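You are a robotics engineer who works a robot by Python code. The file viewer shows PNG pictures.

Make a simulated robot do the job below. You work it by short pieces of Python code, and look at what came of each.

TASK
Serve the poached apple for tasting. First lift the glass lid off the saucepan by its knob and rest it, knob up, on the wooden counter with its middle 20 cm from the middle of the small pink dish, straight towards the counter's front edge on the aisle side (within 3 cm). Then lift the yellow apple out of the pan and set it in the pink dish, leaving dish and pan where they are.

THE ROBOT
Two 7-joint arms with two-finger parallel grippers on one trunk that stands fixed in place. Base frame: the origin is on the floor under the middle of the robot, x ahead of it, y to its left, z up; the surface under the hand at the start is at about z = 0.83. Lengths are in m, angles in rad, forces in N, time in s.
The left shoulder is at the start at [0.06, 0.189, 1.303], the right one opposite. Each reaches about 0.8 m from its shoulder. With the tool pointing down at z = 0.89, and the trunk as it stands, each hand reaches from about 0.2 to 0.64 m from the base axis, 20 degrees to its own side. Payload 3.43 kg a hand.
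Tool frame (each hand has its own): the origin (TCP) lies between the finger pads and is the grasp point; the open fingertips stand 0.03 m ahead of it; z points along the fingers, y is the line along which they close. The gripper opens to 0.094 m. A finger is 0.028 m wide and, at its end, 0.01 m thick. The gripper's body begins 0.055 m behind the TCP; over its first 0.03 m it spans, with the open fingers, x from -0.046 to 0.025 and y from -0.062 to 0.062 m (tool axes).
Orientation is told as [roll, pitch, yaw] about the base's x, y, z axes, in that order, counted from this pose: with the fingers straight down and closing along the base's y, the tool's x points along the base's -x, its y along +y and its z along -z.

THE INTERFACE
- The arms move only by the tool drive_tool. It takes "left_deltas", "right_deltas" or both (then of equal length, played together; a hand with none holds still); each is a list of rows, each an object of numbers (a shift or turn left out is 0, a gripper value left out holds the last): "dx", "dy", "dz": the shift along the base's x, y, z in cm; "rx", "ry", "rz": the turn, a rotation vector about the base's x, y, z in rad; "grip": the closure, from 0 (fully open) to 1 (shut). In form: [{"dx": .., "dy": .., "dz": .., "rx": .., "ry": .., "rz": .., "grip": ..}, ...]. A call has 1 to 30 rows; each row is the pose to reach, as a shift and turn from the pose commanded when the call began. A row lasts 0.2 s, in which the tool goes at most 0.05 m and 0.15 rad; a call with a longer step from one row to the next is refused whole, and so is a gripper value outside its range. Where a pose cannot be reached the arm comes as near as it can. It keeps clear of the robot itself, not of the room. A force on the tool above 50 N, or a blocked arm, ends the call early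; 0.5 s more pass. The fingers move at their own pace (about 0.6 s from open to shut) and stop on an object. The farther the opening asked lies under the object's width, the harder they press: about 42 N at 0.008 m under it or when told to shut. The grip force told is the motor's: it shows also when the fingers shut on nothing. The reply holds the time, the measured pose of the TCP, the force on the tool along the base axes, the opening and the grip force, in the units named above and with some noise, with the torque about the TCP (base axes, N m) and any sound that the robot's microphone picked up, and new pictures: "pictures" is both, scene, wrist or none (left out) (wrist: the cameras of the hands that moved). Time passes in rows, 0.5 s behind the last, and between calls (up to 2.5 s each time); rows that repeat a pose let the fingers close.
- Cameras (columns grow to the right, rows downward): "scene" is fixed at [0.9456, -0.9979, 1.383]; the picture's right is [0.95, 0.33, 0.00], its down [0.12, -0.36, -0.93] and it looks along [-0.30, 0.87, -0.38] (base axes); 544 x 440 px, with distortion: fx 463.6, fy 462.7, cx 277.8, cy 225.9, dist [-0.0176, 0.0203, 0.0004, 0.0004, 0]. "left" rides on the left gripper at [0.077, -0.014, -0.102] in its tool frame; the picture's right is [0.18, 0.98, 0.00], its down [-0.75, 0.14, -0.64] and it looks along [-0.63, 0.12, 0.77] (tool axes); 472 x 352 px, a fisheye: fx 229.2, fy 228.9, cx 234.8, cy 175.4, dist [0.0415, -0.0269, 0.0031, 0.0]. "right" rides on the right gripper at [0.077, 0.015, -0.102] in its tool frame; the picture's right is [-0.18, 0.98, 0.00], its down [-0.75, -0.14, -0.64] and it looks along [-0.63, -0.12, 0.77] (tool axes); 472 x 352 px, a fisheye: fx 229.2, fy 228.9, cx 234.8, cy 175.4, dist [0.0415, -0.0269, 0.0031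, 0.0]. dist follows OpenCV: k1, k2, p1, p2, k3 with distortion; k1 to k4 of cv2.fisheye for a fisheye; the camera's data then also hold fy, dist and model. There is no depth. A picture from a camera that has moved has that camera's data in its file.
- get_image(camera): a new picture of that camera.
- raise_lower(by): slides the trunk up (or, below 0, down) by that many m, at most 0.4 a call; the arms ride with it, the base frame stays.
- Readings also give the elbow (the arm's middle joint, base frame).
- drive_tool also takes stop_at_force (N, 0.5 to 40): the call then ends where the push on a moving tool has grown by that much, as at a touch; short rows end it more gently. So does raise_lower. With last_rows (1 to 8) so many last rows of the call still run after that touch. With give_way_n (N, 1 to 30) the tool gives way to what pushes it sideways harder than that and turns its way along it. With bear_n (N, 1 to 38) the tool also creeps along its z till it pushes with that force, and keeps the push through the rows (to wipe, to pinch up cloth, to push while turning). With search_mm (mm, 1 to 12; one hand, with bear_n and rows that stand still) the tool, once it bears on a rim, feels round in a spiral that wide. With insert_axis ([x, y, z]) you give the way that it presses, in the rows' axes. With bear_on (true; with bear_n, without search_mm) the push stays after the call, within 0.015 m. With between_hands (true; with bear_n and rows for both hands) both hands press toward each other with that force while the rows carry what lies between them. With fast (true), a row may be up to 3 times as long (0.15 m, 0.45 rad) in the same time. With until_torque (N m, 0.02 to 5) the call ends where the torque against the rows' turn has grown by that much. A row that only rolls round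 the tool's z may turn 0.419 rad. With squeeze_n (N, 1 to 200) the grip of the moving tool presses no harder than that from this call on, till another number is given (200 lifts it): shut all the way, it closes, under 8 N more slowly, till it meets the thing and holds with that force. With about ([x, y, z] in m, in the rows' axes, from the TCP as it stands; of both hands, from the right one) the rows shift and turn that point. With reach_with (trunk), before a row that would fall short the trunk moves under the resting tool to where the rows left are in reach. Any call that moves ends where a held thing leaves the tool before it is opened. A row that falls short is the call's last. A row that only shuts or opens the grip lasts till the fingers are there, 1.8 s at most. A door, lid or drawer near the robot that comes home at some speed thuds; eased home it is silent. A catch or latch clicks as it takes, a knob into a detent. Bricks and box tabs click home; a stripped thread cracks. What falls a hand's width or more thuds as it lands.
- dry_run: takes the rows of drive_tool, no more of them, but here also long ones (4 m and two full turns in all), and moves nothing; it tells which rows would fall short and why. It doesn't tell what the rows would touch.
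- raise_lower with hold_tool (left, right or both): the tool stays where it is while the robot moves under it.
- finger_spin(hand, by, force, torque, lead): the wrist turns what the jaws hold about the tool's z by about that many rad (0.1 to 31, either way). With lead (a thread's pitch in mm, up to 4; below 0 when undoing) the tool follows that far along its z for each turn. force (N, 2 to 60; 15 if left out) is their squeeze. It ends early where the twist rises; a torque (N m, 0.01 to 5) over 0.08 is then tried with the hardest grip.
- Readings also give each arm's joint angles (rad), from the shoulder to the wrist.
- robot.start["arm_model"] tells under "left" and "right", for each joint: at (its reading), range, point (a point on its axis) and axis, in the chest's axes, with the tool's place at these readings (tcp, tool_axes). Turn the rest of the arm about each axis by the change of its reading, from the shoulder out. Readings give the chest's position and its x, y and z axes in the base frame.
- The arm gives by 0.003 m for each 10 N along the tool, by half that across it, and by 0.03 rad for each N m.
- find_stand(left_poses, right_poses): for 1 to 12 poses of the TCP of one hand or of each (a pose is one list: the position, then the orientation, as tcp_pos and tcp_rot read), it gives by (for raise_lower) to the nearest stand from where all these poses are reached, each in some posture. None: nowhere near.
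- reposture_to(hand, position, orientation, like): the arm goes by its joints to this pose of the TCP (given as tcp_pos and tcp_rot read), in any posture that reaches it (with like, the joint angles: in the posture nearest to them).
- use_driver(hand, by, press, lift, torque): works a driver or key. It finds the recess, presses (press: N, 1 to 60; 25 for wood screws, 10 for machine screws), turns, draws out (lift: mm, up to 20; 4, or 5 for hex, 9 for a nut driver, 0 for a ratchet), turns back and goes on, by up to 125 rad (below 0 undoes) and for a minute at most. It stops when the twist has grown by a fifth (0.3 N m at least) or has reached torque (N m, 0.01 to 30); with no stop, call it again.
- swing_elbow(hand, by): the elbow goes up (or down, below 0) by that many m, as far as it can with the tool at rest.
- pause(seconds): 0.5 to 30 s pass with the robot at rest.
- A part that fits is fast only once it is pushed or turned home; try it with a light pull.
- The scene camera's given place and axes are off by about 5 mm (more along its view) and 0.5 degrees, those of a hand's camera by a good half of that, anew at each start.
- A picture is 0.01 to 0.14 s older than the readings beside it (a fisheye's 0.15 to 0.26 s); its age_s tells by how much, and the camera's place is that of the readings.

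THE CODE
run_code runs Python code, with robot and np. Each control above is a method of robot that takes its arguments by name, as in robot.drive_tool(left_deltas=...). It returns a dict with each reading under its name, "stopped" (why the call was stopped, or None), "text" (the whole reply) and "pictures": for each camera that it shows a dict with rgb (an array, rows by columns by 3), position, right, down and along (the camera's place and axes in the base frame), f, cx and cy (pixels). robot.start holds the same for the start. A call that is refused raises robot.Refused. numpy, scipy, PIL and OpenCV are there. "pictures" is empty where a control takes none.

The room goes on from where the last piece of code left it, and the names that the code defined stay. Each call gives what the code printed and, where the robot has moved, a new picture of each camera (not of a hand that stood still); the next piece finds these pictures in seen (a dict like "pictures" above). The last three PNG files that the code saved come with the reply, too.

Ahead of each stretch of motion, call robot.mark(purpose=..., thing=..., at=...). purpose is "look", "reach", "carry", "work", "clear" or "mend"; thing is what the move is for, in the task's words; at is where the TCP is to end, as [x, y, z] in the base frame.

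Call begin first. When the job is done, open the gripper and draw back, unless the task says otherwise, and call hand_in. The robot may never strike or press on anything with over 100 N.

Request:
begin()

```text
The code runs in /workdir/runs/start0.
time_s: 0.0
left_tcp_pos: [0.4031, 0.0998, 1.1676]
left_tcp_rot: [0.0, -0.001, 0.0]
left_wrist_force: [-1.4, 0.2, 0.3]
left_torque: [-0.01, 0.01, -0.01]
left_opening: 0.0942
left_grasp_force: 0.1
left_joint angles: [-0.255, 0.358, 0.166, 1.991, 0.0, 0.625, 0.255]
left_elbow: [0.2182, 0.1481, 1.5737]
right_tcp_pos: [0.3788, -0.1651, 1.1359]
right_tcp_rot: [0.001, 0.001, -0.001]
right_wrist_force: [-0.3, -0.2, 0.9]
right_torque: [-0.01, -0.03, 0.03]
right_opening: 0.0939
right_grasp_force: 0.0
right_joint angles: [-0.072, 0.094, 0.646, 1.854, 0.0, 0.546, 0.072]
right_elbow: [0.2085, -0.1788, 1.5564]
trunk travel left (down, up): [-0.875, 0.115]
chest position: [0.003, -0.0, 1.3036]
chest axes: [[1.0, -0.0004, -0.0014], [0.0004, 1.0, 0.0002], [0.0014, -0.0002, 1.0]]
at 0 s; pictures: scene, right, left
```

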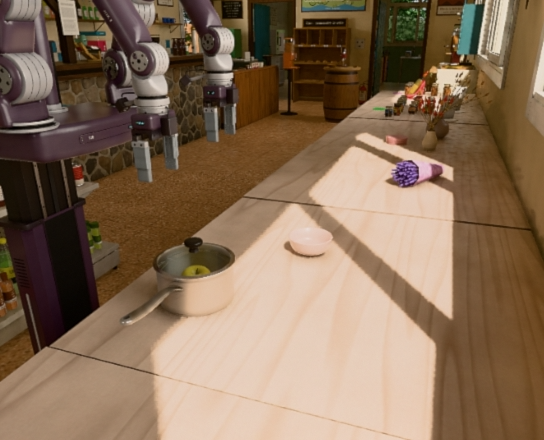

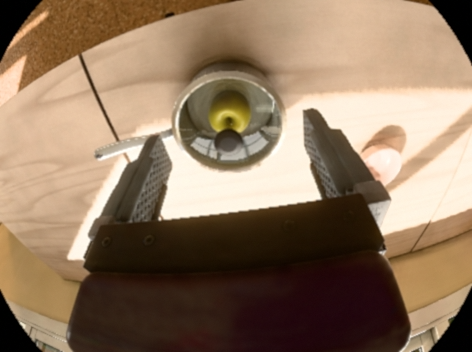

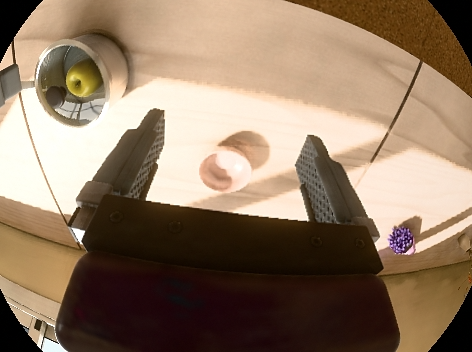

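```python
import cv2, json
from PIL import Image
S=robot.start
print(S.keys())
for k,p in S['pictures'].items():
    print(k,{a:(b if a!='rgb' else b.shape) for a,b in p.items()})
    Image.fromarray(p['rgb']).resize((p['rgb'].shape[1]*3,p['rgb'].shape[0]*3),Image.BICUBIC).save(f'{k}0.png')
print(S['arm_model'])
```

```text
dict_keys(['stopped', 'text', 'time_s', 'left_tcp_pos', 'left_tcp_rot', 'left_wrist_force', 'left_torque', 'left_opening', 'left_grasp_force', 'left_joint angles', 'left_elbow', 'right_tcp_pos', 'right_tcp_rot', 'right_wrist_force', 'right_torque', 'right_opening', 'right_grasp_force', 'right_joint angles', 'right_elbow', 'trunk travel left (down, up)', 'chest position', 'chest axes', 'pictures', 'arm_model'])
scene {'position': array([ 0.9456, -0.9979,  1.383 ]), 'right': array([0.9455, 0.3256, 0.    ]), 'down': array([ 0.1236, -0.3591, -0.9251]), 'along': array([-0.3012,  0.8747, -0.3798]), 'f': 463.6, 'cx': 277.8, 'cy': 225.9, 'fy': 462.7, 'dist': array([-0.0176,  0.0203,  0.0004,  0.0004,  0.    ]), 'model': 'radial', 'age_s': 0.068, 'rgb': (440, 544, 3)}
right {'position': array([ 0.301 , -0.1516,  1.2369]), 'right': array([ 0.1851,  0.9828, -0.0012]), 'down': array([ 0.7546, -0.1413,  0.6408]), 'along': array([ 0.6295, -0.1194, -0.7677]), 'f': 229.2, 'cx': 234.8, 'cy': 175.4, 'fy': 228.9, 'dist': array([ 0.0415, -0.0269,  0.0031,  0.    ]), 'model': 'fisheye', 'age_s': 0.162, 'rgb': (352, 472, 3)}
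left {'position': array([0.3238, 0.0849, 1.2678]), 'right': array([-1.835e-01,  9.831e-01,  8.000e-04]), 'down': array([0.7553, 0.1406, 0.6401]), 'along': array([ 0.6292,  0.118 , -0.7683]), 'f': 229.2, 'cx': 234.8, 'cy': 175.4, 'fy': 228.9, 'dist': array([ 0.0415, -0.0269,  0.0031,  0.    ]), 'model': 'fisheye', 'age_s': 0.219, 'rgb': (352, 472, 3)}
{'left': {'at': [-0.25534, 0.35692, 0.16633, 1.99212, -0.00017, 0.6257, 0.25517], 'range': [[-2.25147, 2.25147], [-0.31416, 2.70526], [-0.45379, 1.65806], [0.03491, 2.56563], [-2.86234, 2.86234], [-2.00713, 0.95993], [-3.00197, 3.00197]], 'point': [[0.0584, 0.1891, -0.0996], [0.0582, 0.1891, 0.0004], [0.1117, 0.1751, 0.1493], [0.2174, 0.1475, 0.2696], [0.2937, 0.1276, 0.2199], [0.3982, 0.1003, 0.071], [0.3983, 0.1003, 0.001]], 'axis': [[-0.0014, 0.0002, 1.0], [0.2526, 0.9676, 0.0002], [0.2526, 0.9676, 0.0002], [0.2526, 0.9676, 0.0002], [-0.5682, 0.1482, 0.8095], [0.2528, 0.9675, 0.0003], [-0.0019, 0.0002, 1.0]], 'slides': [False, False, False, False, False, False, False], 'tcp': [0.3986, 0.1003, -0.134], 'tool_axes': [[-1.0, 0.0005, -0.0019], [0.0005, 1.0, -0.0002], [0.0019, -0.0002, -1.0]]}, 'right': {'at': [-0.07156, 0.09512, 0.64595, 1.85406, -0.00017, 0.54611, 0.07208], 'range': [[-2.25147, 2.25147], [-0.31416, 2.70526], [-0.45379, 1.65806], [0.03491, 2.56563], [-2.86234, 2.86234], [-2.00713, 0.95993], [-3.00197, 3.00197]], 'point': [[0.0584, -0.1886, -0.0995], [0.0582, -0.1886, 0.0005], [0.0731, -0.1875, 0.1586], [0.2053, -0.178, 0.2525], [0.2798, -0.1726, 0.1966], [0.3754, -0.1658, 0.0396], [0.3755, -0.1659, -0.0304]], 'axis': [[0.0014, -0.0002, -1.0], [-0.0715, 0.9974, -0.0003], [-0.0715, 0.9974, -0.0003], [-0.0715, 0.9974, -0.0003], [0.5195, 0.037, -0.8537], [-0.0716, 0.9974, -0.0004], [0.0017, -0.0002, -1.0]], 'slides':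 [False, False, False, False, False, False, False], 'tcp': [0.3757, -0.1659, -0.1654], 'tool_axes': [[-1.0, 0.0004, -0.0017], [0.0004, 1.0, -0.0002], [0.0017, -0.0002, -1.0]]}}
at 0 s; pictures: scene0.png, right0.png, left0.png
```

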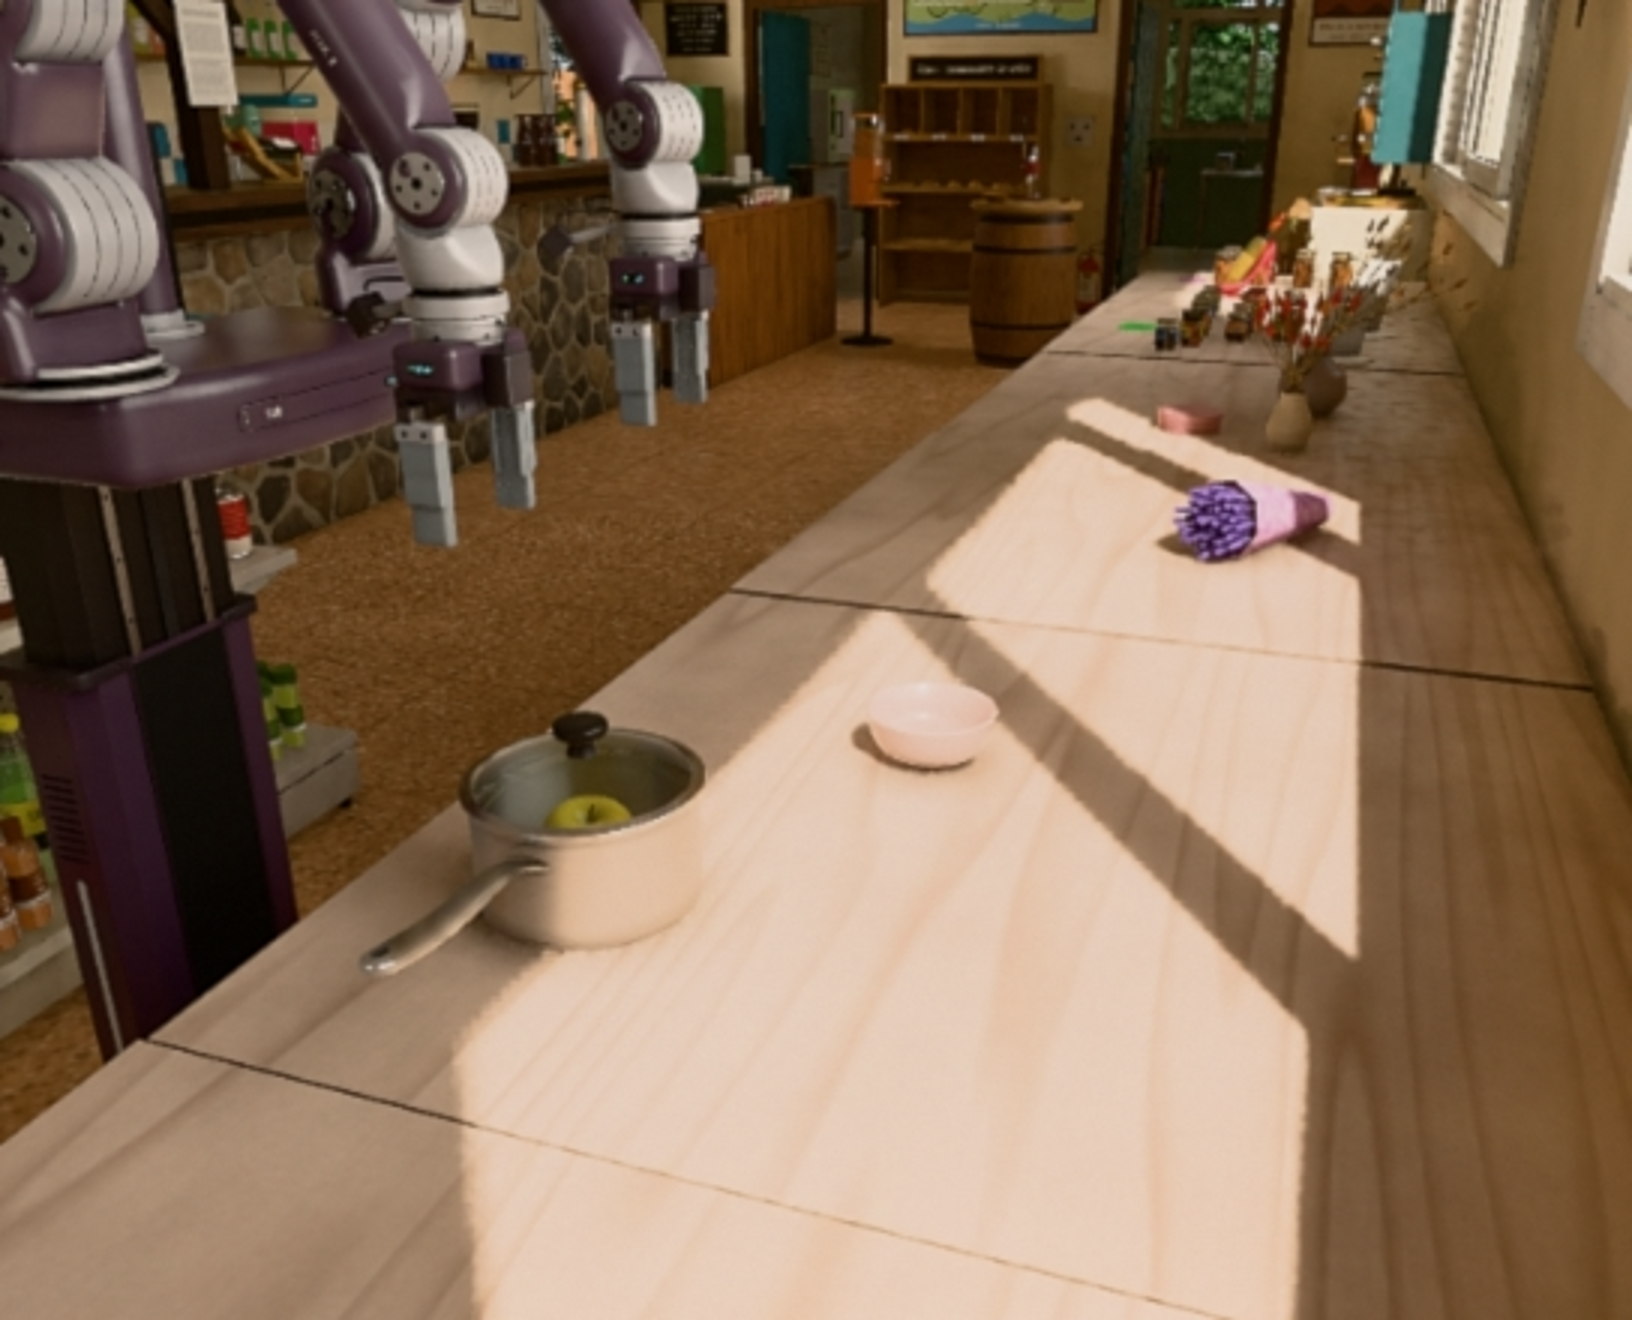

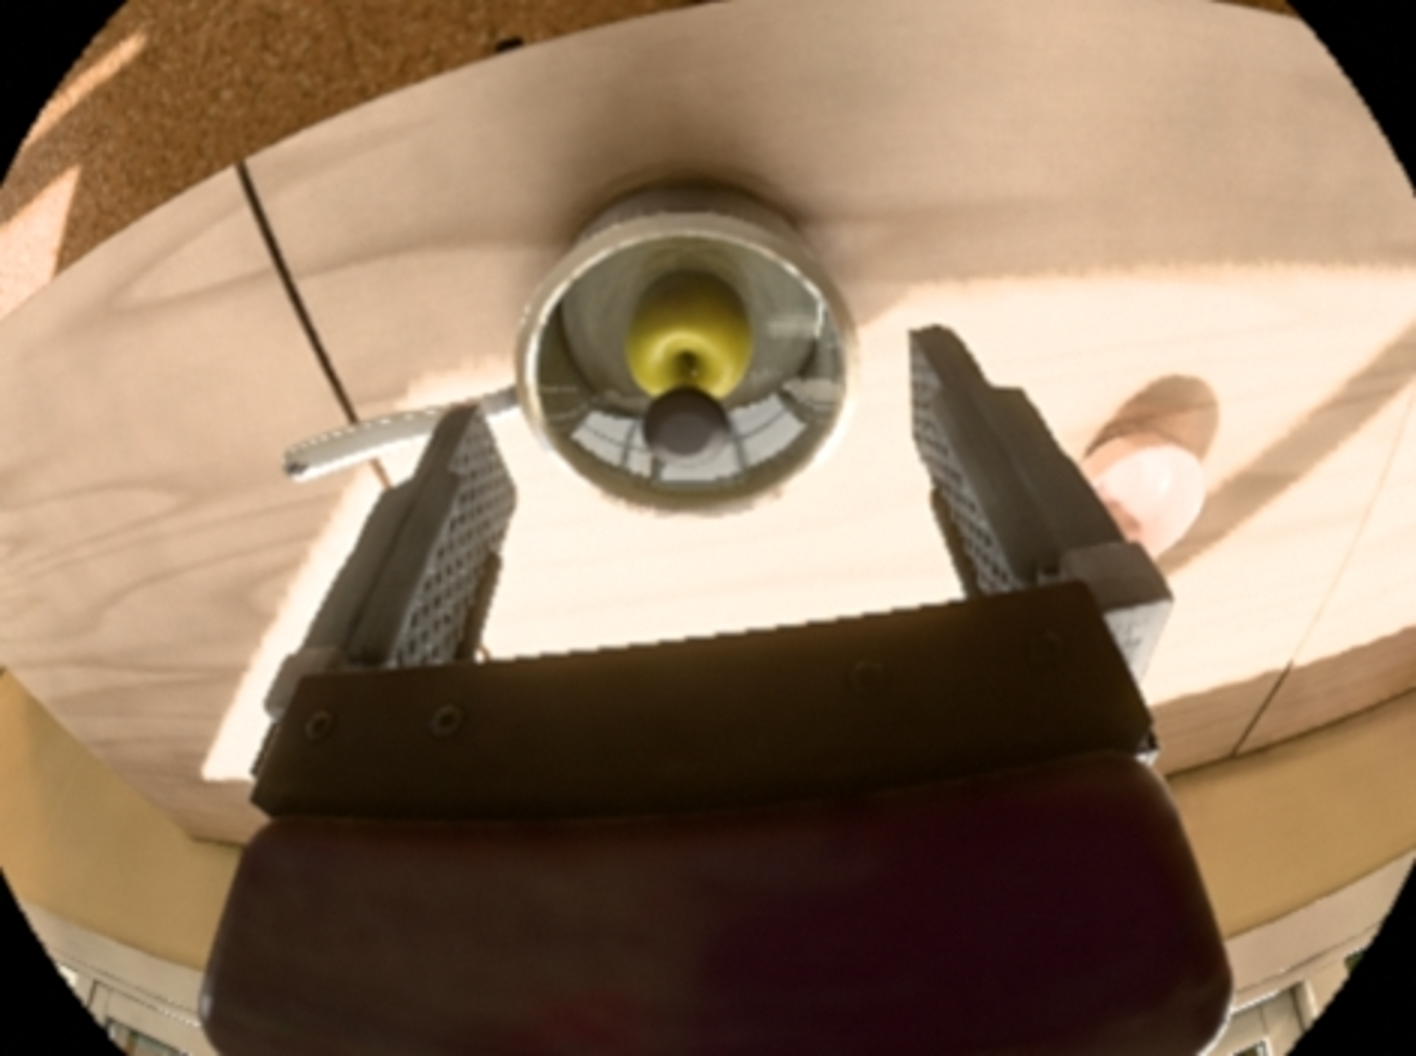

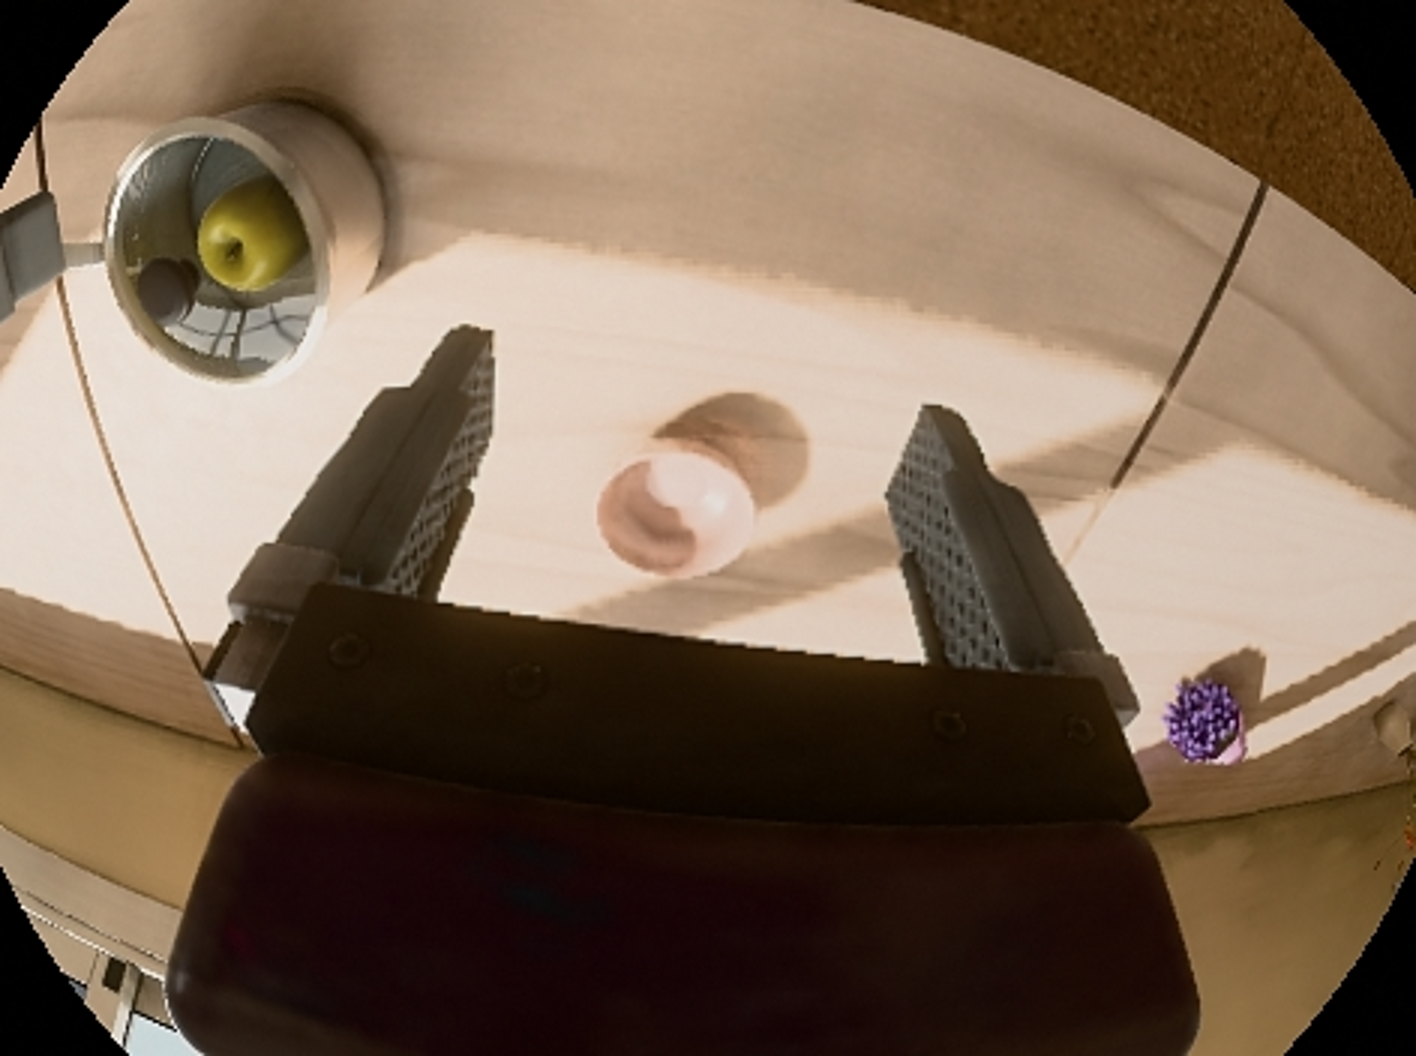

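```python
def K(p): return np.array([[p['f'],0,p['cx']],[0,p.get('fy',p['f']),p['cy']],[0,0,1.]])
def Rm(p): return np.array([p['right'],p['down'],p['along']])
def ray(p,uv):
    pt=np.array(uv,float).reshape(1,1,2)
    if p['model']=='fisheye': n=cv2.fisheye.undistortPoints(pt,K(p),np.array(p['dist'],float).reshape(4,1))[0,0]
    else: n=cv2.undistortPoints(pt,K(p),np.array(p['dist'],float))[0,0]
    d=Rm(p).T@np.array([n[0],n[1],1]); return np.array(p['position']),d/np.linalg.norm(d)
def proj(p,X):
    X=np.atleast_2d(X); c=(X-p['position'])@Rm(p).T
    if p['model']=='fisheye':
        r=np.hypot(c[:,0],c[:,1]); th=np.arctan2(r,c[:,2]); k=p['dist']
        td=th*(1+k[0]*th**2+k[1]*th**4+k[2]*th**6+k[3]*th**8)
        s=td/np.maximum(r,1e-9)
        return np.c_[p['f']*c[:,0]*s+p['cx'],p['fy']*c[:,1]*s+p['cy']]
    return cv2.projectPoints(c.reshape(-1,1,3),np.zeros(3),np.zeros(3),K(p),np.array(p['dist'],float))[0].reshape(-1,2)
def onz(p,uv,z):
    o,d=ray(p,uv); return o+d*(z-o[2])/d[2]
def tri(lst):
    A=np.zeros((3,3));b=np.zeros(3)
    for p,uv in lst:
        o,d=ray(p,uv);M=np.eye(3)-np.outer(d,d);A+=M;b+=M@o
    X=np.linalg.solve(A,b)
    return X,[np.round(proj(p,X)[0]-uv,2) for p,uv in lst]
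def u3(U,V): return ((U+.5)/3-.5,(V+.5)/3-.5)
def crop(p,box,s,name,overlay=None):
    x0,y0,x1,y1=box
    im=np.array(Image.fromarray(p['rgb'][y0:y1,x0:x1]).resize(((x1-x0)*s,(y1-y0)*s),Image.BICUBIC))
    if overlay:
        for pts,col in overlay:
            for u,v in proj(p,pts):
                cv2.circle(im,(int(round((u-x0+.5)*s-.5)),int(round((v-y0+.5)*s-.5))),1,col,-1)
    Image.fromarray(im).save(name); return im
P0=S['pictures']; sc,rr,ll=P0['scene'],P0['right'],P0['left']
print('knob top',tri([(sc,u3(580,722)),(rr,u3(686,428)),(ll,u3(163,291))]))
print('apple top',tri([(sc,u3(588,811)),(rr,u3(688,362)),(ll,u3(233,248))]))
print('dish rim',tri([(sc,u3(933,708)),(ll,u3(677,514))]))
print('seam R/edge',tri([(sc,u3(148,1040)),(rr,u3(241,163))]))
print('seam L/edge',tri([(sc,u3(731,590)),(ll,u3(1265,183))]))
print('handle end',tri([(sc,u3(372,962)),(rr,u3(290,463))]))
for p,l in [(sc,[(0,1143),(148,1040),(400,850),(731,590),(1045,351)]),(rr,[(60,275),(241,163),(500,58),(700,5)]),(ll,[(870,2),(1100,90),(1265,183),(1410,290)])]:
    print([onz(p,u3(*q),0.83).round(3) for q in l])
crop(sc,(110,220,250,330),9,'a.png');crop(rr,(160,50,300,185),9,'b.png');crop(ll,(20,20,145,140),9,'c.png')
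```

```text
knob top (array([ 0.46378154, -0.18816973,  0.96782723]), [array([-3.12,  1.01]), array([2.48, 0.82]), array([0.42, 2.44])])
apple top (array([ 0.46520853, -0.18839914,  0.89497989]), [array([-2.93,  1.07]), array([2.54, 0.37]), array([-0.16,  2.19])])
dish rim (array([0.64720689, 0.12638019, 0.87282898]), [array([-2.16,  1.68]), array([1.01, 3.18])])
seam R/edge (array([ 0.28451666, -0.44719698,  0.83031714]), [array([-2.27, -0.4 ]), array([1.75, 0.82])])
seam L/edge (array([0.28379189, 0.50943985, 0.8257365 ]), [array([-1.7,  0.8]), array([0.78, 2.98])])
handle end (array([ 0.46360066, -0.4398635 ,  0.92308767]), [array([-2.7 ,  0.15]), array([2.04, 1.1 ])])
[array([ 0.281, -0.551,  0.83 ]), array([ 0.289, -0.446,  0.83 ]), array([ 0.294, -0.183,  0.83 ]), array([0.291, 0.508, 0.83 ]), array([0.303, 2.466, 0.83 ])]
[array([ 0.282, -0.673,  0.83 ]), array([ 0.281, -0.451,  0.83 ]), array([ 0.282, -0.264,  0.83 ]), array([ 0.279, -0.151,  0.83 ])]
[array([0.276, 0.173, 0.83 ]), array([0.277, 0.334, 0.83 ]), array([0.279, 0.5  , 0.83 ]), array([0.279, 0.746, 0.83 ])]
at 0 s; pictures: a.png, b.png, c.png
```

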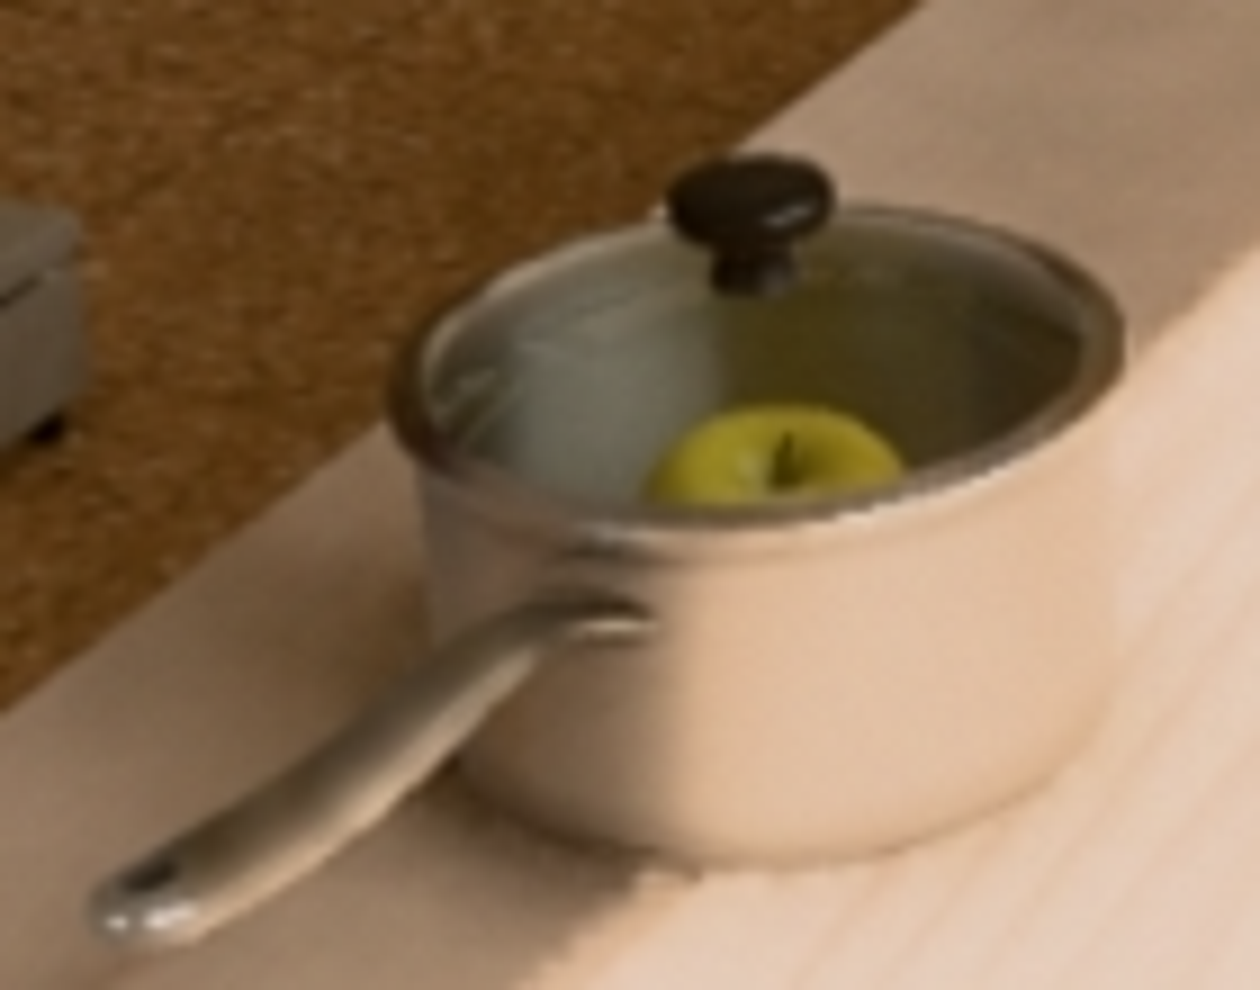

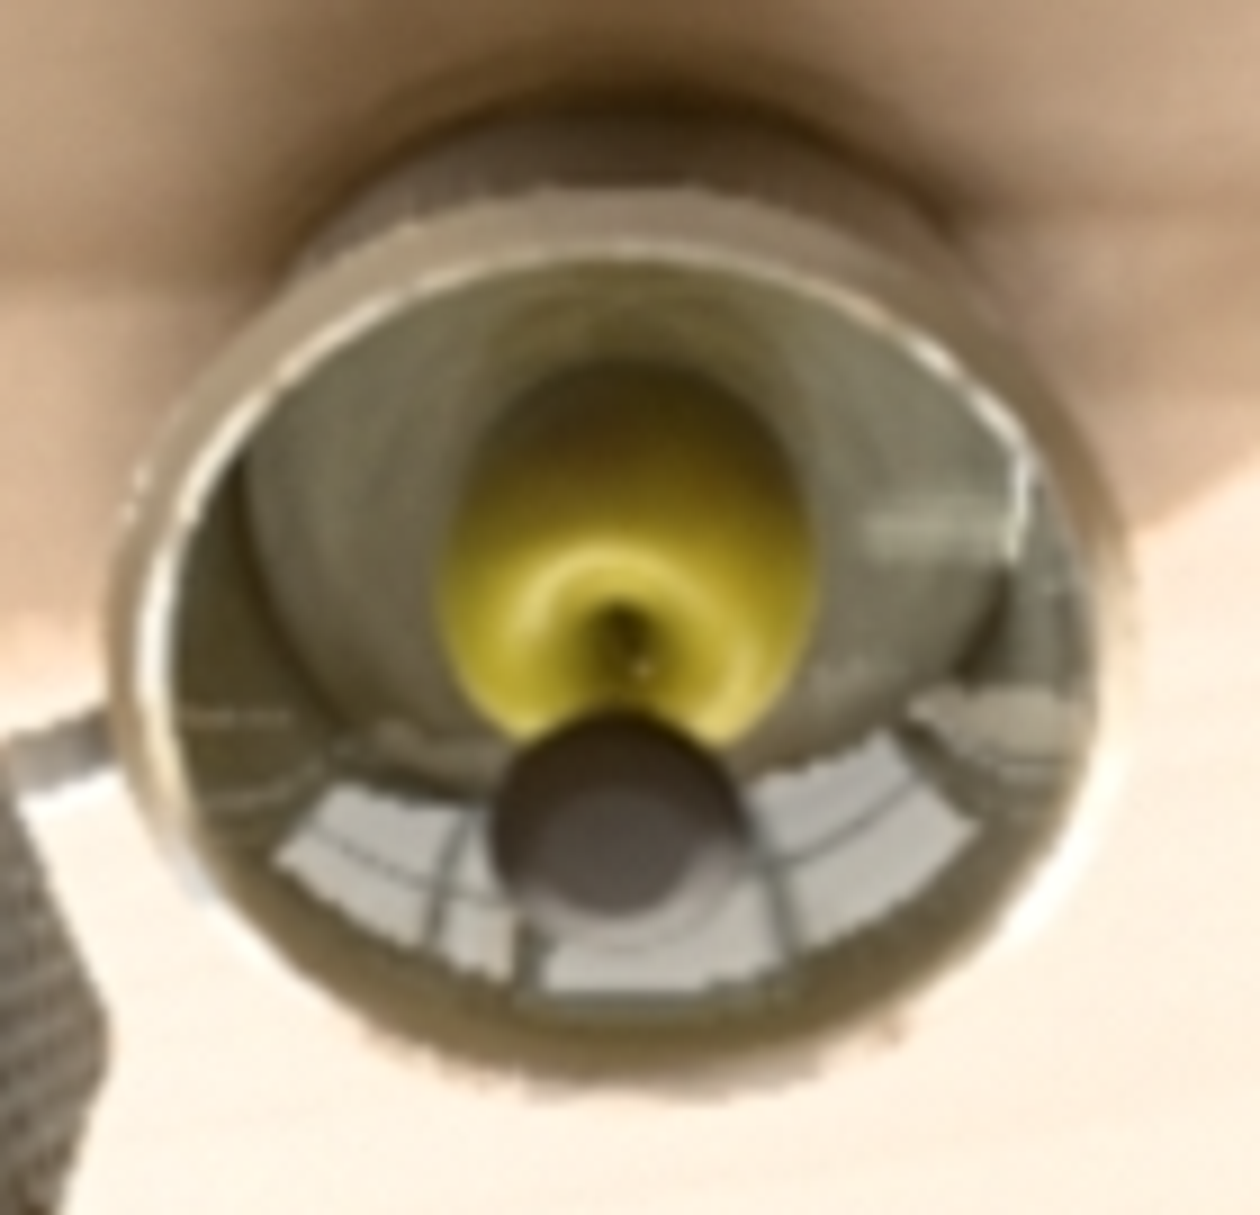

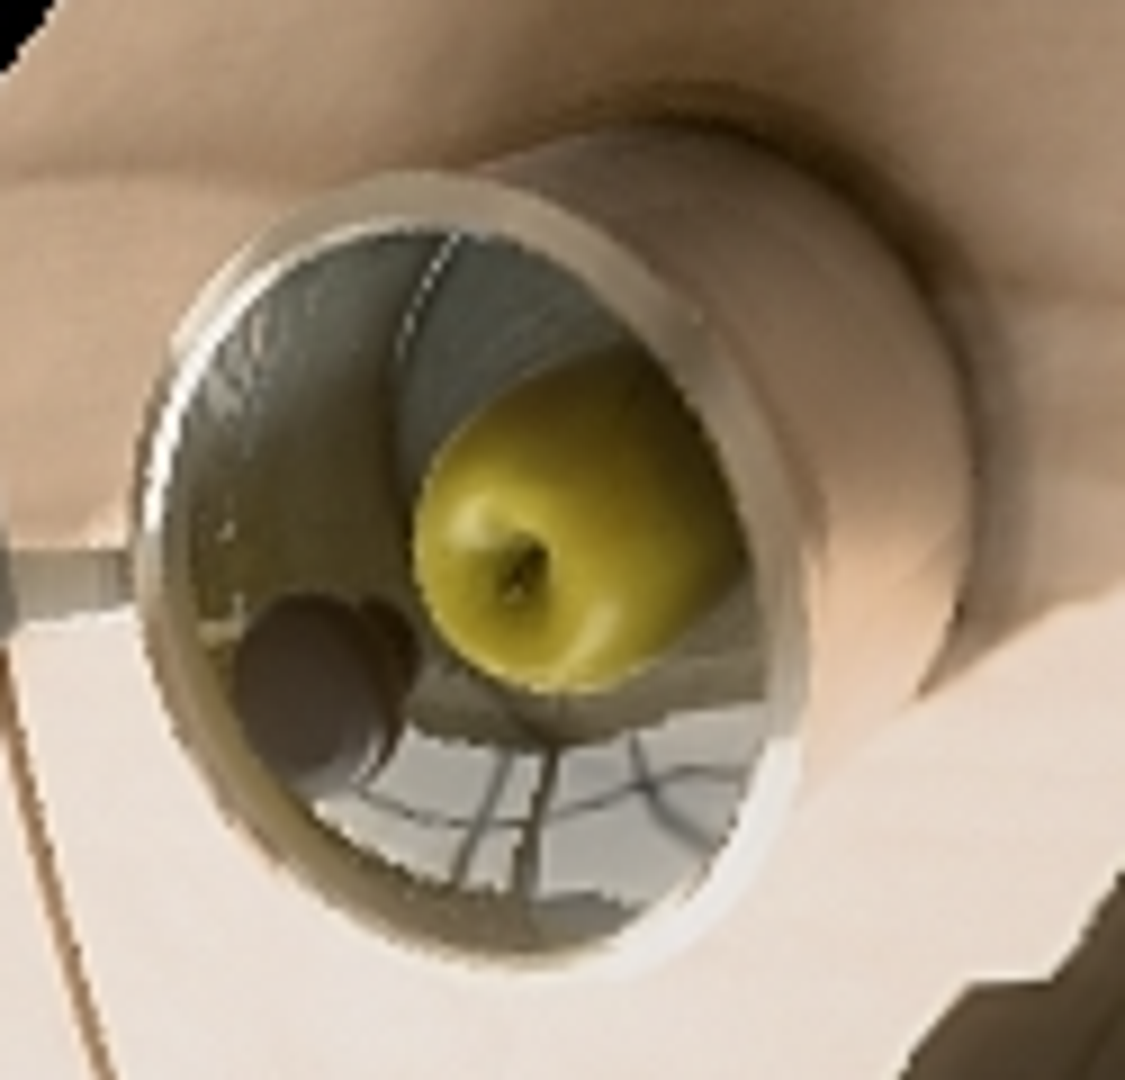

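```python
from scipy.spatial.transform import Rotation as Rot
R0=np.diag([-1.,1,-1])
def toolR(rpy): return Rot.from_euler('xyz',rpy).as_matrix()@R0
def tips(st,h):
    T=np.array(st[h+'_tcp_pos']);R=toolR(st[h+'_tcp_rot']);w=st[h+'_opening']/2
    return np.array([T+R@np.array([x,s*(w+t),0.03]) for s in(-1,1) for t in (0,0.01) for x in(-.014,.014)])
crop(sc,(120,100,250,195),10,'a.png',[(tips(S,'right'),(255,0,0)),(tips(S,'left'),(255,0,0))])
crop(rr,(120,90,360,210),6,'b.png',[(tips(S,'right'),(255,0,0))])
crop(ll,(120,90,360,210),6,'c.png',[(tips(S,'left'),(255,0,0))])
print(proj(sc,tips(S,'right')),proj(rr,tips(S,'right')))
```

```text
[[149.04919415 180.58120265]
 [137.55014315 179.3211991 ]
 [146.28099954 181.91581473]
 [134.70301989 180.63246798]
 [172.79016126 169.14056267]
 [161.98763131 168.07152844]
 [175.10113435 168.02747501]
 [164.36830236 166.97614708]] [[177.40363848 166.94905985]
 [164.09649718 134.67695206]
 [165.17822641 168.95098705]
 [151.03448473 137.48287694]
 [306.62672952 147.63842717]
 [306.11757554 111.16603344]
 [320.24742913 145.80208304]
 [321.10048358 109.4313751 ]]
at 0 s; pictures: a.png, b.png, c.png
```

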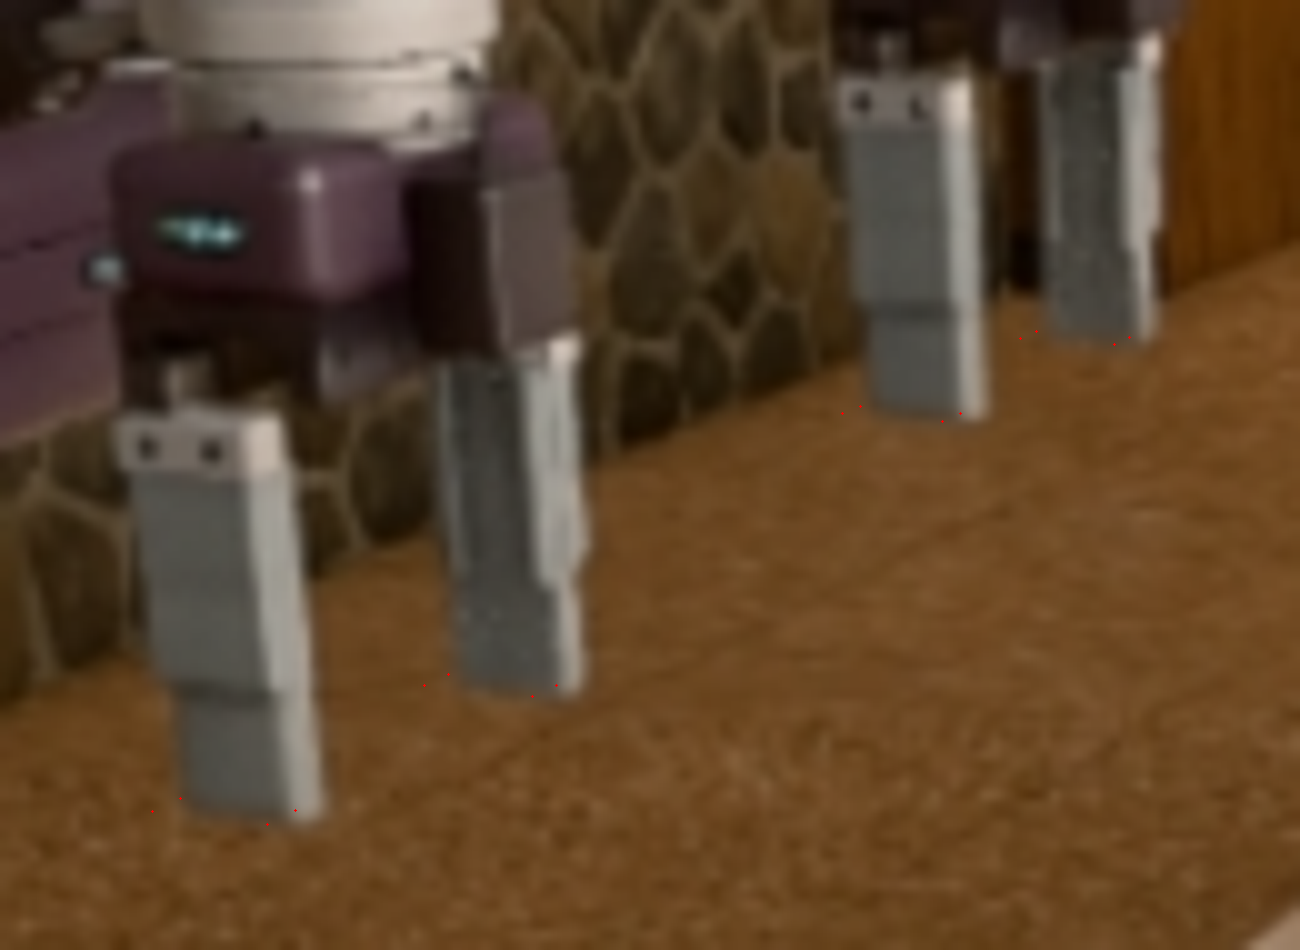

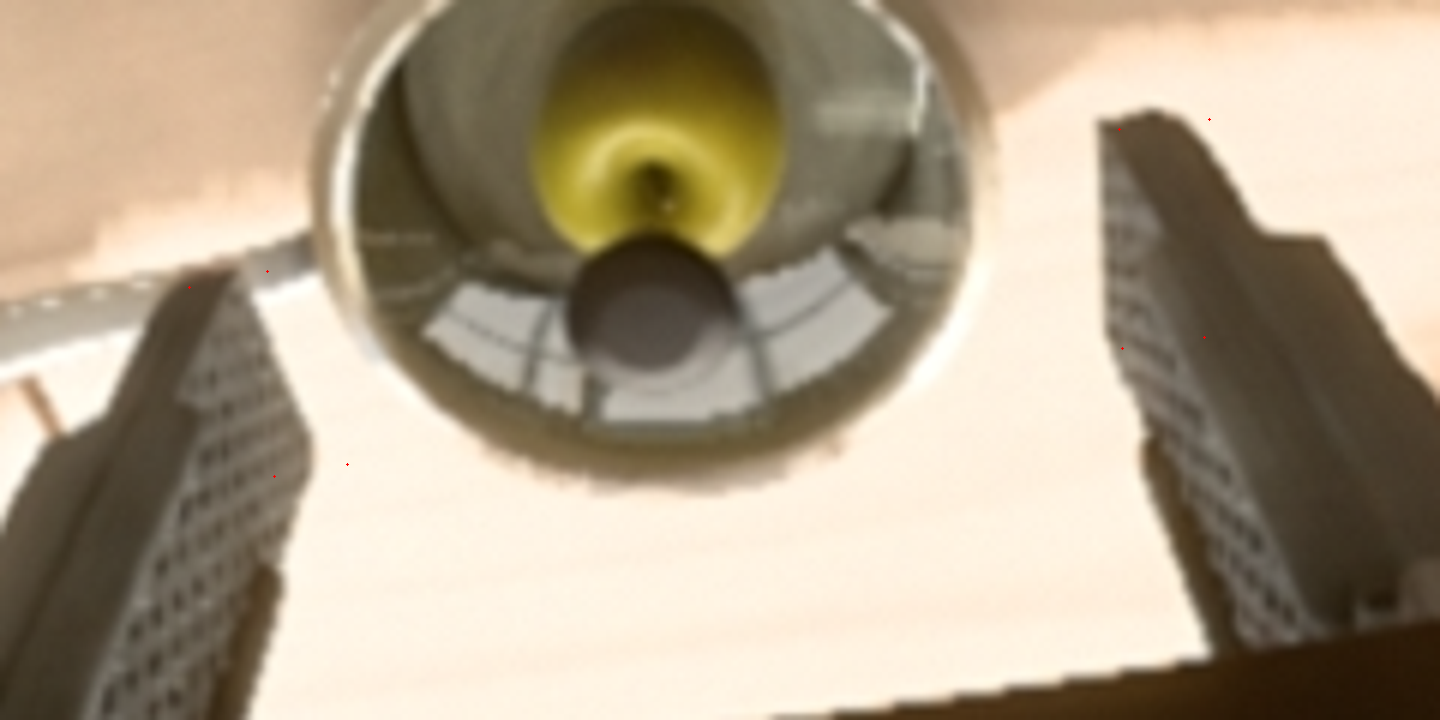

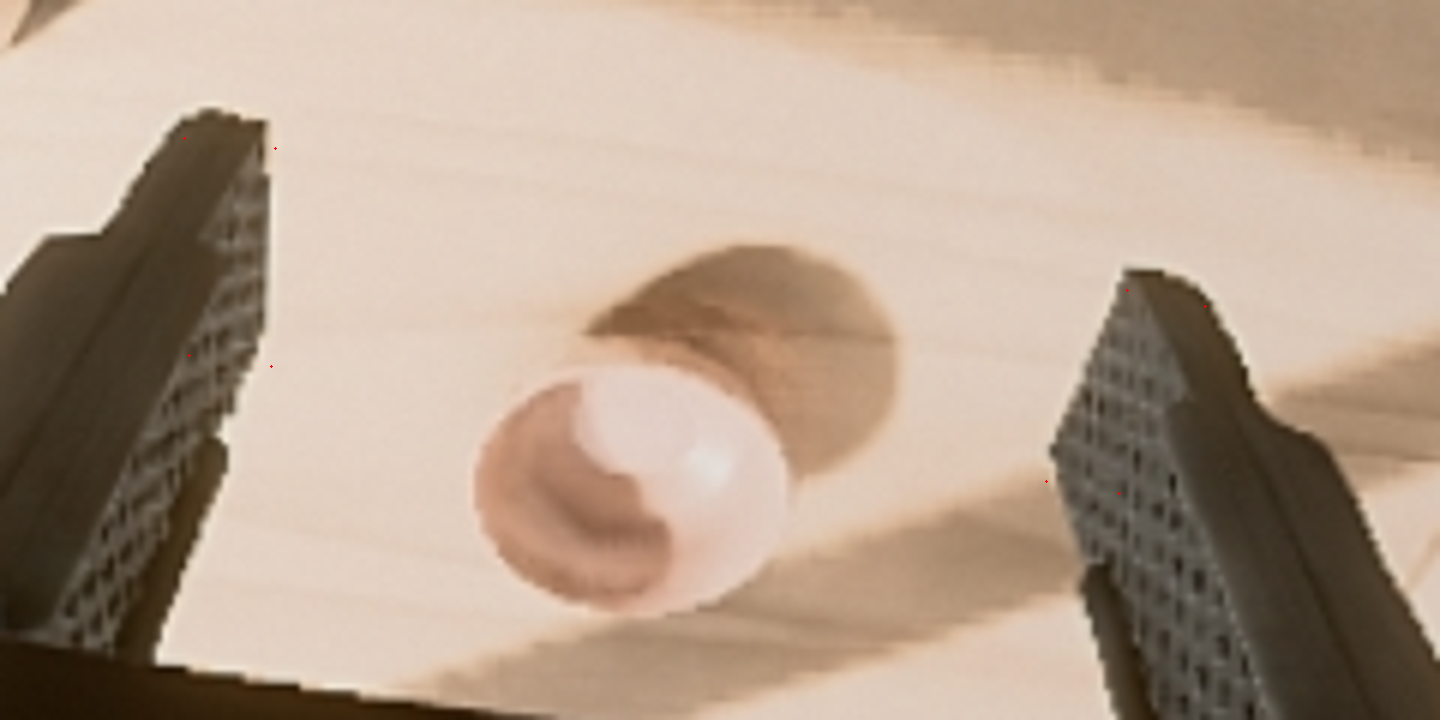

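```python
from scipy.optimize import least_squares
def uc(box,s,U,V): return np.array([box[0]+(U+.5)/s-.5,box[1]+(V+.5)/s-.5])
def adj(p,d):
    # d: shift and turn in camera axes
    q=dict(p);R=Rm(p);q['position']=np.array(p['position'])+R.T@d[:3]
    R2=Rot.from_rotvec(d[3:]).as_matrix().T@R
    q['right'],q['down'],q['along']=R2;return q
tR,tL=tips(S,'right'),tips(S,'left')
bs=(120,100);bh=(120,90)
known=[(0,tR[0],uc(bs,10,325,812)),(0,tR[3],uc(bs,10,183,810)),(0,tR[4],uc(bs,10,563,697)),(0,tR[5],uc(bs,10,457,686)),
 (0,tL[0],uc(bs,10,990,415)),(0,tL[3],uc(bs,10,872,412)),(0,tL[4],uc(bs,10,1140,347)),(0,tL[5],uc(bs,10,1050,337)),
 (1,tR[0],uc(bh,6,314,445)),(1,tR[1],uc(bh,6,240,266)),(1,tR[4],uc(bh,6,1106,335)),(1,tR[5],uc(bh,6,1099,120)),
 (2,tL[0],uc(bh,6,266,332)),(2,tL[1],uc(bh,6,268,121)),(2,tL[4],uc(bh,6,1050,450)),(2,tL[5],uc(bh,6,1125,269))]
ba,bb,bc=(110,220),(160,50),(20,20)
pts={'knob':[(0,uc(ba,9,751,200)),(1,uc(bb,9,622,830)),(2,uc(bc,9,312,697))],
 'stem':[(0,uc(ba,9,790,435)),(1,uc(bb,9,642,668)),(2,uc(bc,9,514,592))],
 'seamR':[(0,u3(148,1040)),(1,u3(241,163))],'seamL':[(0,u3(731,590)),(2,u3(1265,183))],
 'dish':[(0,u3(933,707)),(2,uc(bh,6,632,490))]}
names=list(pts)
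x0=np.r_[np.zeros(18),np.concatenate([tri([([sc,rr,ll][i],uv) for i,uv in pts[n]])[0] for n in names])]
def res(x):
    C=[adj(p,x[6*i:6*i+6]) for i,p in enumerate([sc,rr,ll])];r=[]
    for i,sg in enumerate([(0.005,0.009),(0.003,0.005),(0.003,0.005)]):
        r+=list(x[6*i:6*i+3]/sg[0])+list(x[6*i+3:6*i+6]/sg[1])
    for i,X,uv in known: r+=list((proj(C[i],X)[0]-uv)/(0.6 if i==0 else 1.5))
    for j,n in enumerate(names):
        for i,uv in pts[n]: r+=list((proj(C[i],x[18+3*j:21+3*j])[0]-uv)/0.6)
    r.append((x[18+8]-x[18+11])/0.001)
    return np.array(r)
sol=least_squares(res,x0);x=sol.x
print(x[:18].reshape(3,6).round(4));print(dict(zip(names,x[18:].reshape(-1,3).round(4).tolist())));print(res(x).round(1))
D={'scene':x[:6],'right':x[6:12],'left':x[12:18]}
def cal(P): return {k:adj(p,D[k]) for k,p in P.items()}
C0=cal(P0)
def circ(c,r,n=90): t=np.linspace(0,2*np.pi,n,endpoint=False);return np.c_[c[0]+r*np.cos(t),c[1]+r*np.sin(t),np.full(n,c[2])]
def fitcirc(obs,c0):
    def f(v):
        return np.array([np.hypot(*(onz(p,uv,v[2])[:2]-v[:2]))-v[3] for p,uv in obs])
    s=least_squares(f,c0);return s.x.round(4),np.abs(s.fun).max().round(4)
obs=[(C0['scene'],uc(ba,9,*q)) for q in [(388,400),(480,278),(900,205),(1070,255),(1127,335),(1050,450),(850,525),(620,540),(440,480)]]
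obs+=[(C0['right'],uc(bb,9,*q)) for q in [(107,650),(190,400),(400,230),(620,187),(900,260),(1080,445),(1140,640),(1050,905),(620,1095),(205,900)]]
obs+=[(C0['left'],uc(bc,9,*q)) for q in [(133,540),(200,315),(420,170),(620,250),(780,470),(810,700),(720,905),(550,975),(330,910),(175,730)]]
print('lid rim',fitcirc(obs,[.464,-.188,.92,.08]))
obs=[(C0['right'],uc(bb,9,*q)) for q in [(490,830),(752,830),(622,950),(530,915),(720,915)]]+[(C0['scene'],uc(ba,9,*q)) for q in [(667,205),(836,200)]]+[(C0['left'],uc(bc,9,*q)) for q in [(232,690),(310,595),(320,800),(388,710)]]
print('knob',fitcirc(obs,[.464,-.188,.96,.02]))
crop(C0['scene'],(275,215,345,270),14,'a.png')
```

```text
[[-0.0005  0.0003  0.0014 -0.0001 -0.0063  0.0019]
 [ 0.0027  0.0012  0.0008  0.0002  0.0004 -0.0011]
 [ 0.0004  0.0025  0.     -0.0048 -0.0005 -0.0001]]
{'knob': [0.4638, -0.1885, 0.9672], 'stem': [0.4687, -0.1866, 0.9021], 'seamR': [0.283, -0.4489, 0.8303], 'seamL': [0.2826, 0.5016, 0.8304], 'dish': [0.6434, 0.1233, 0.8776]}
[-0.1  0.1  0.3 -0.  -0.7  0.2  0.9  0.4  0.3  0.   0.1 -0.2  0.1  0.8
  0.  -1.  -0.1 -0.   0.2 -0.2  0.   0.3 -0.  -0.2 -0.3 -0.  -0.2 -0.5
 -0.1  0.2  0.5 -0.7 -0.2 -0.   1.   1.   0.2 -0.7 -0.5  0.3 -0.3 -0.5
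  0.3  0.7  0.5 -0.2 -0.7  0.5 -0.1 -0.9 -0.  -0.2 -0.3  0.5  0.5 -0.5
  0.3  0.4  0.6 -0.4 -0.9  0.1  0.3  0.  -0.4 -0.2  0.2  0.3  0.1 -0.1
 -1.   0.8  0.3  1.  -0.1]
lid rim (array([ 0.4632, -0.189 ,  0.9241,  0.0891]), np.float64(0.0051))
knob (array([ 0.4644, -0.1888,  0.9685,  0.0204]), np.float64(0.0011))
at 0 s; pictures: a.png
```

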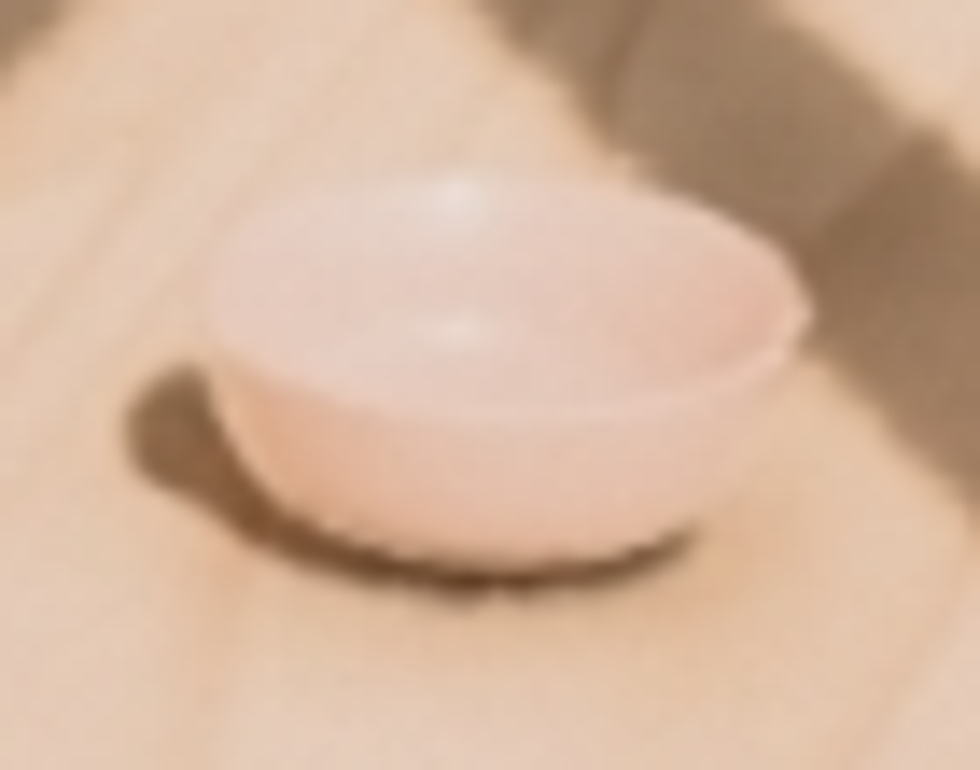

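```python
obs=[(C0['scene'],uc((275,215),14,*q)) for q in [(203,290),(290,200),(480,168),(690,200),(790,265),(812,315),(740,375),(510,420),(300,385)]]
obs+=[(C0['left'],uc(bh,6,*q)) for q in [(474,485),(510,408),(620,364),(740,400),(791,495),(750,572),(640,616),(520,575)]]
print('dish',fitcirc(obs,[.643,.123,.875,.058]))
knob=[0.464,-0.189];dish=[0.6434,0.1233]
for h in('left','right'):
  for tilt in (0,-0.1,-0.2,-0.3):
    poses=[knob+[0.985,0,0,0],knob+[1.05,0,0,0],[0.443,0.123,0.89,0,0,0],knob+[0.89,0,tilt,0],knob+[1.0,0,tilt,0],dish+[0.89,0,tilt,0],dish+[0.98,0,tilt,0]]
    try: print(h,tilt,robot.find_stand(**{h+'_poses':poses})['text'])
    except Exception as e: print(h,tilt,repr(e))
```

```text
dish (array([0.6443, 0.1229, 0.8798, 0.0593]), np.float64(0.0023))
left 0 by: None
left -0.1 by: None
left -0.2 by: None
left -0.3 by: None
right 0 by: None
right -0.1 by: None
right -0.2 by: None
right -0.3 by: None
at 0 s; pictures: scene
```

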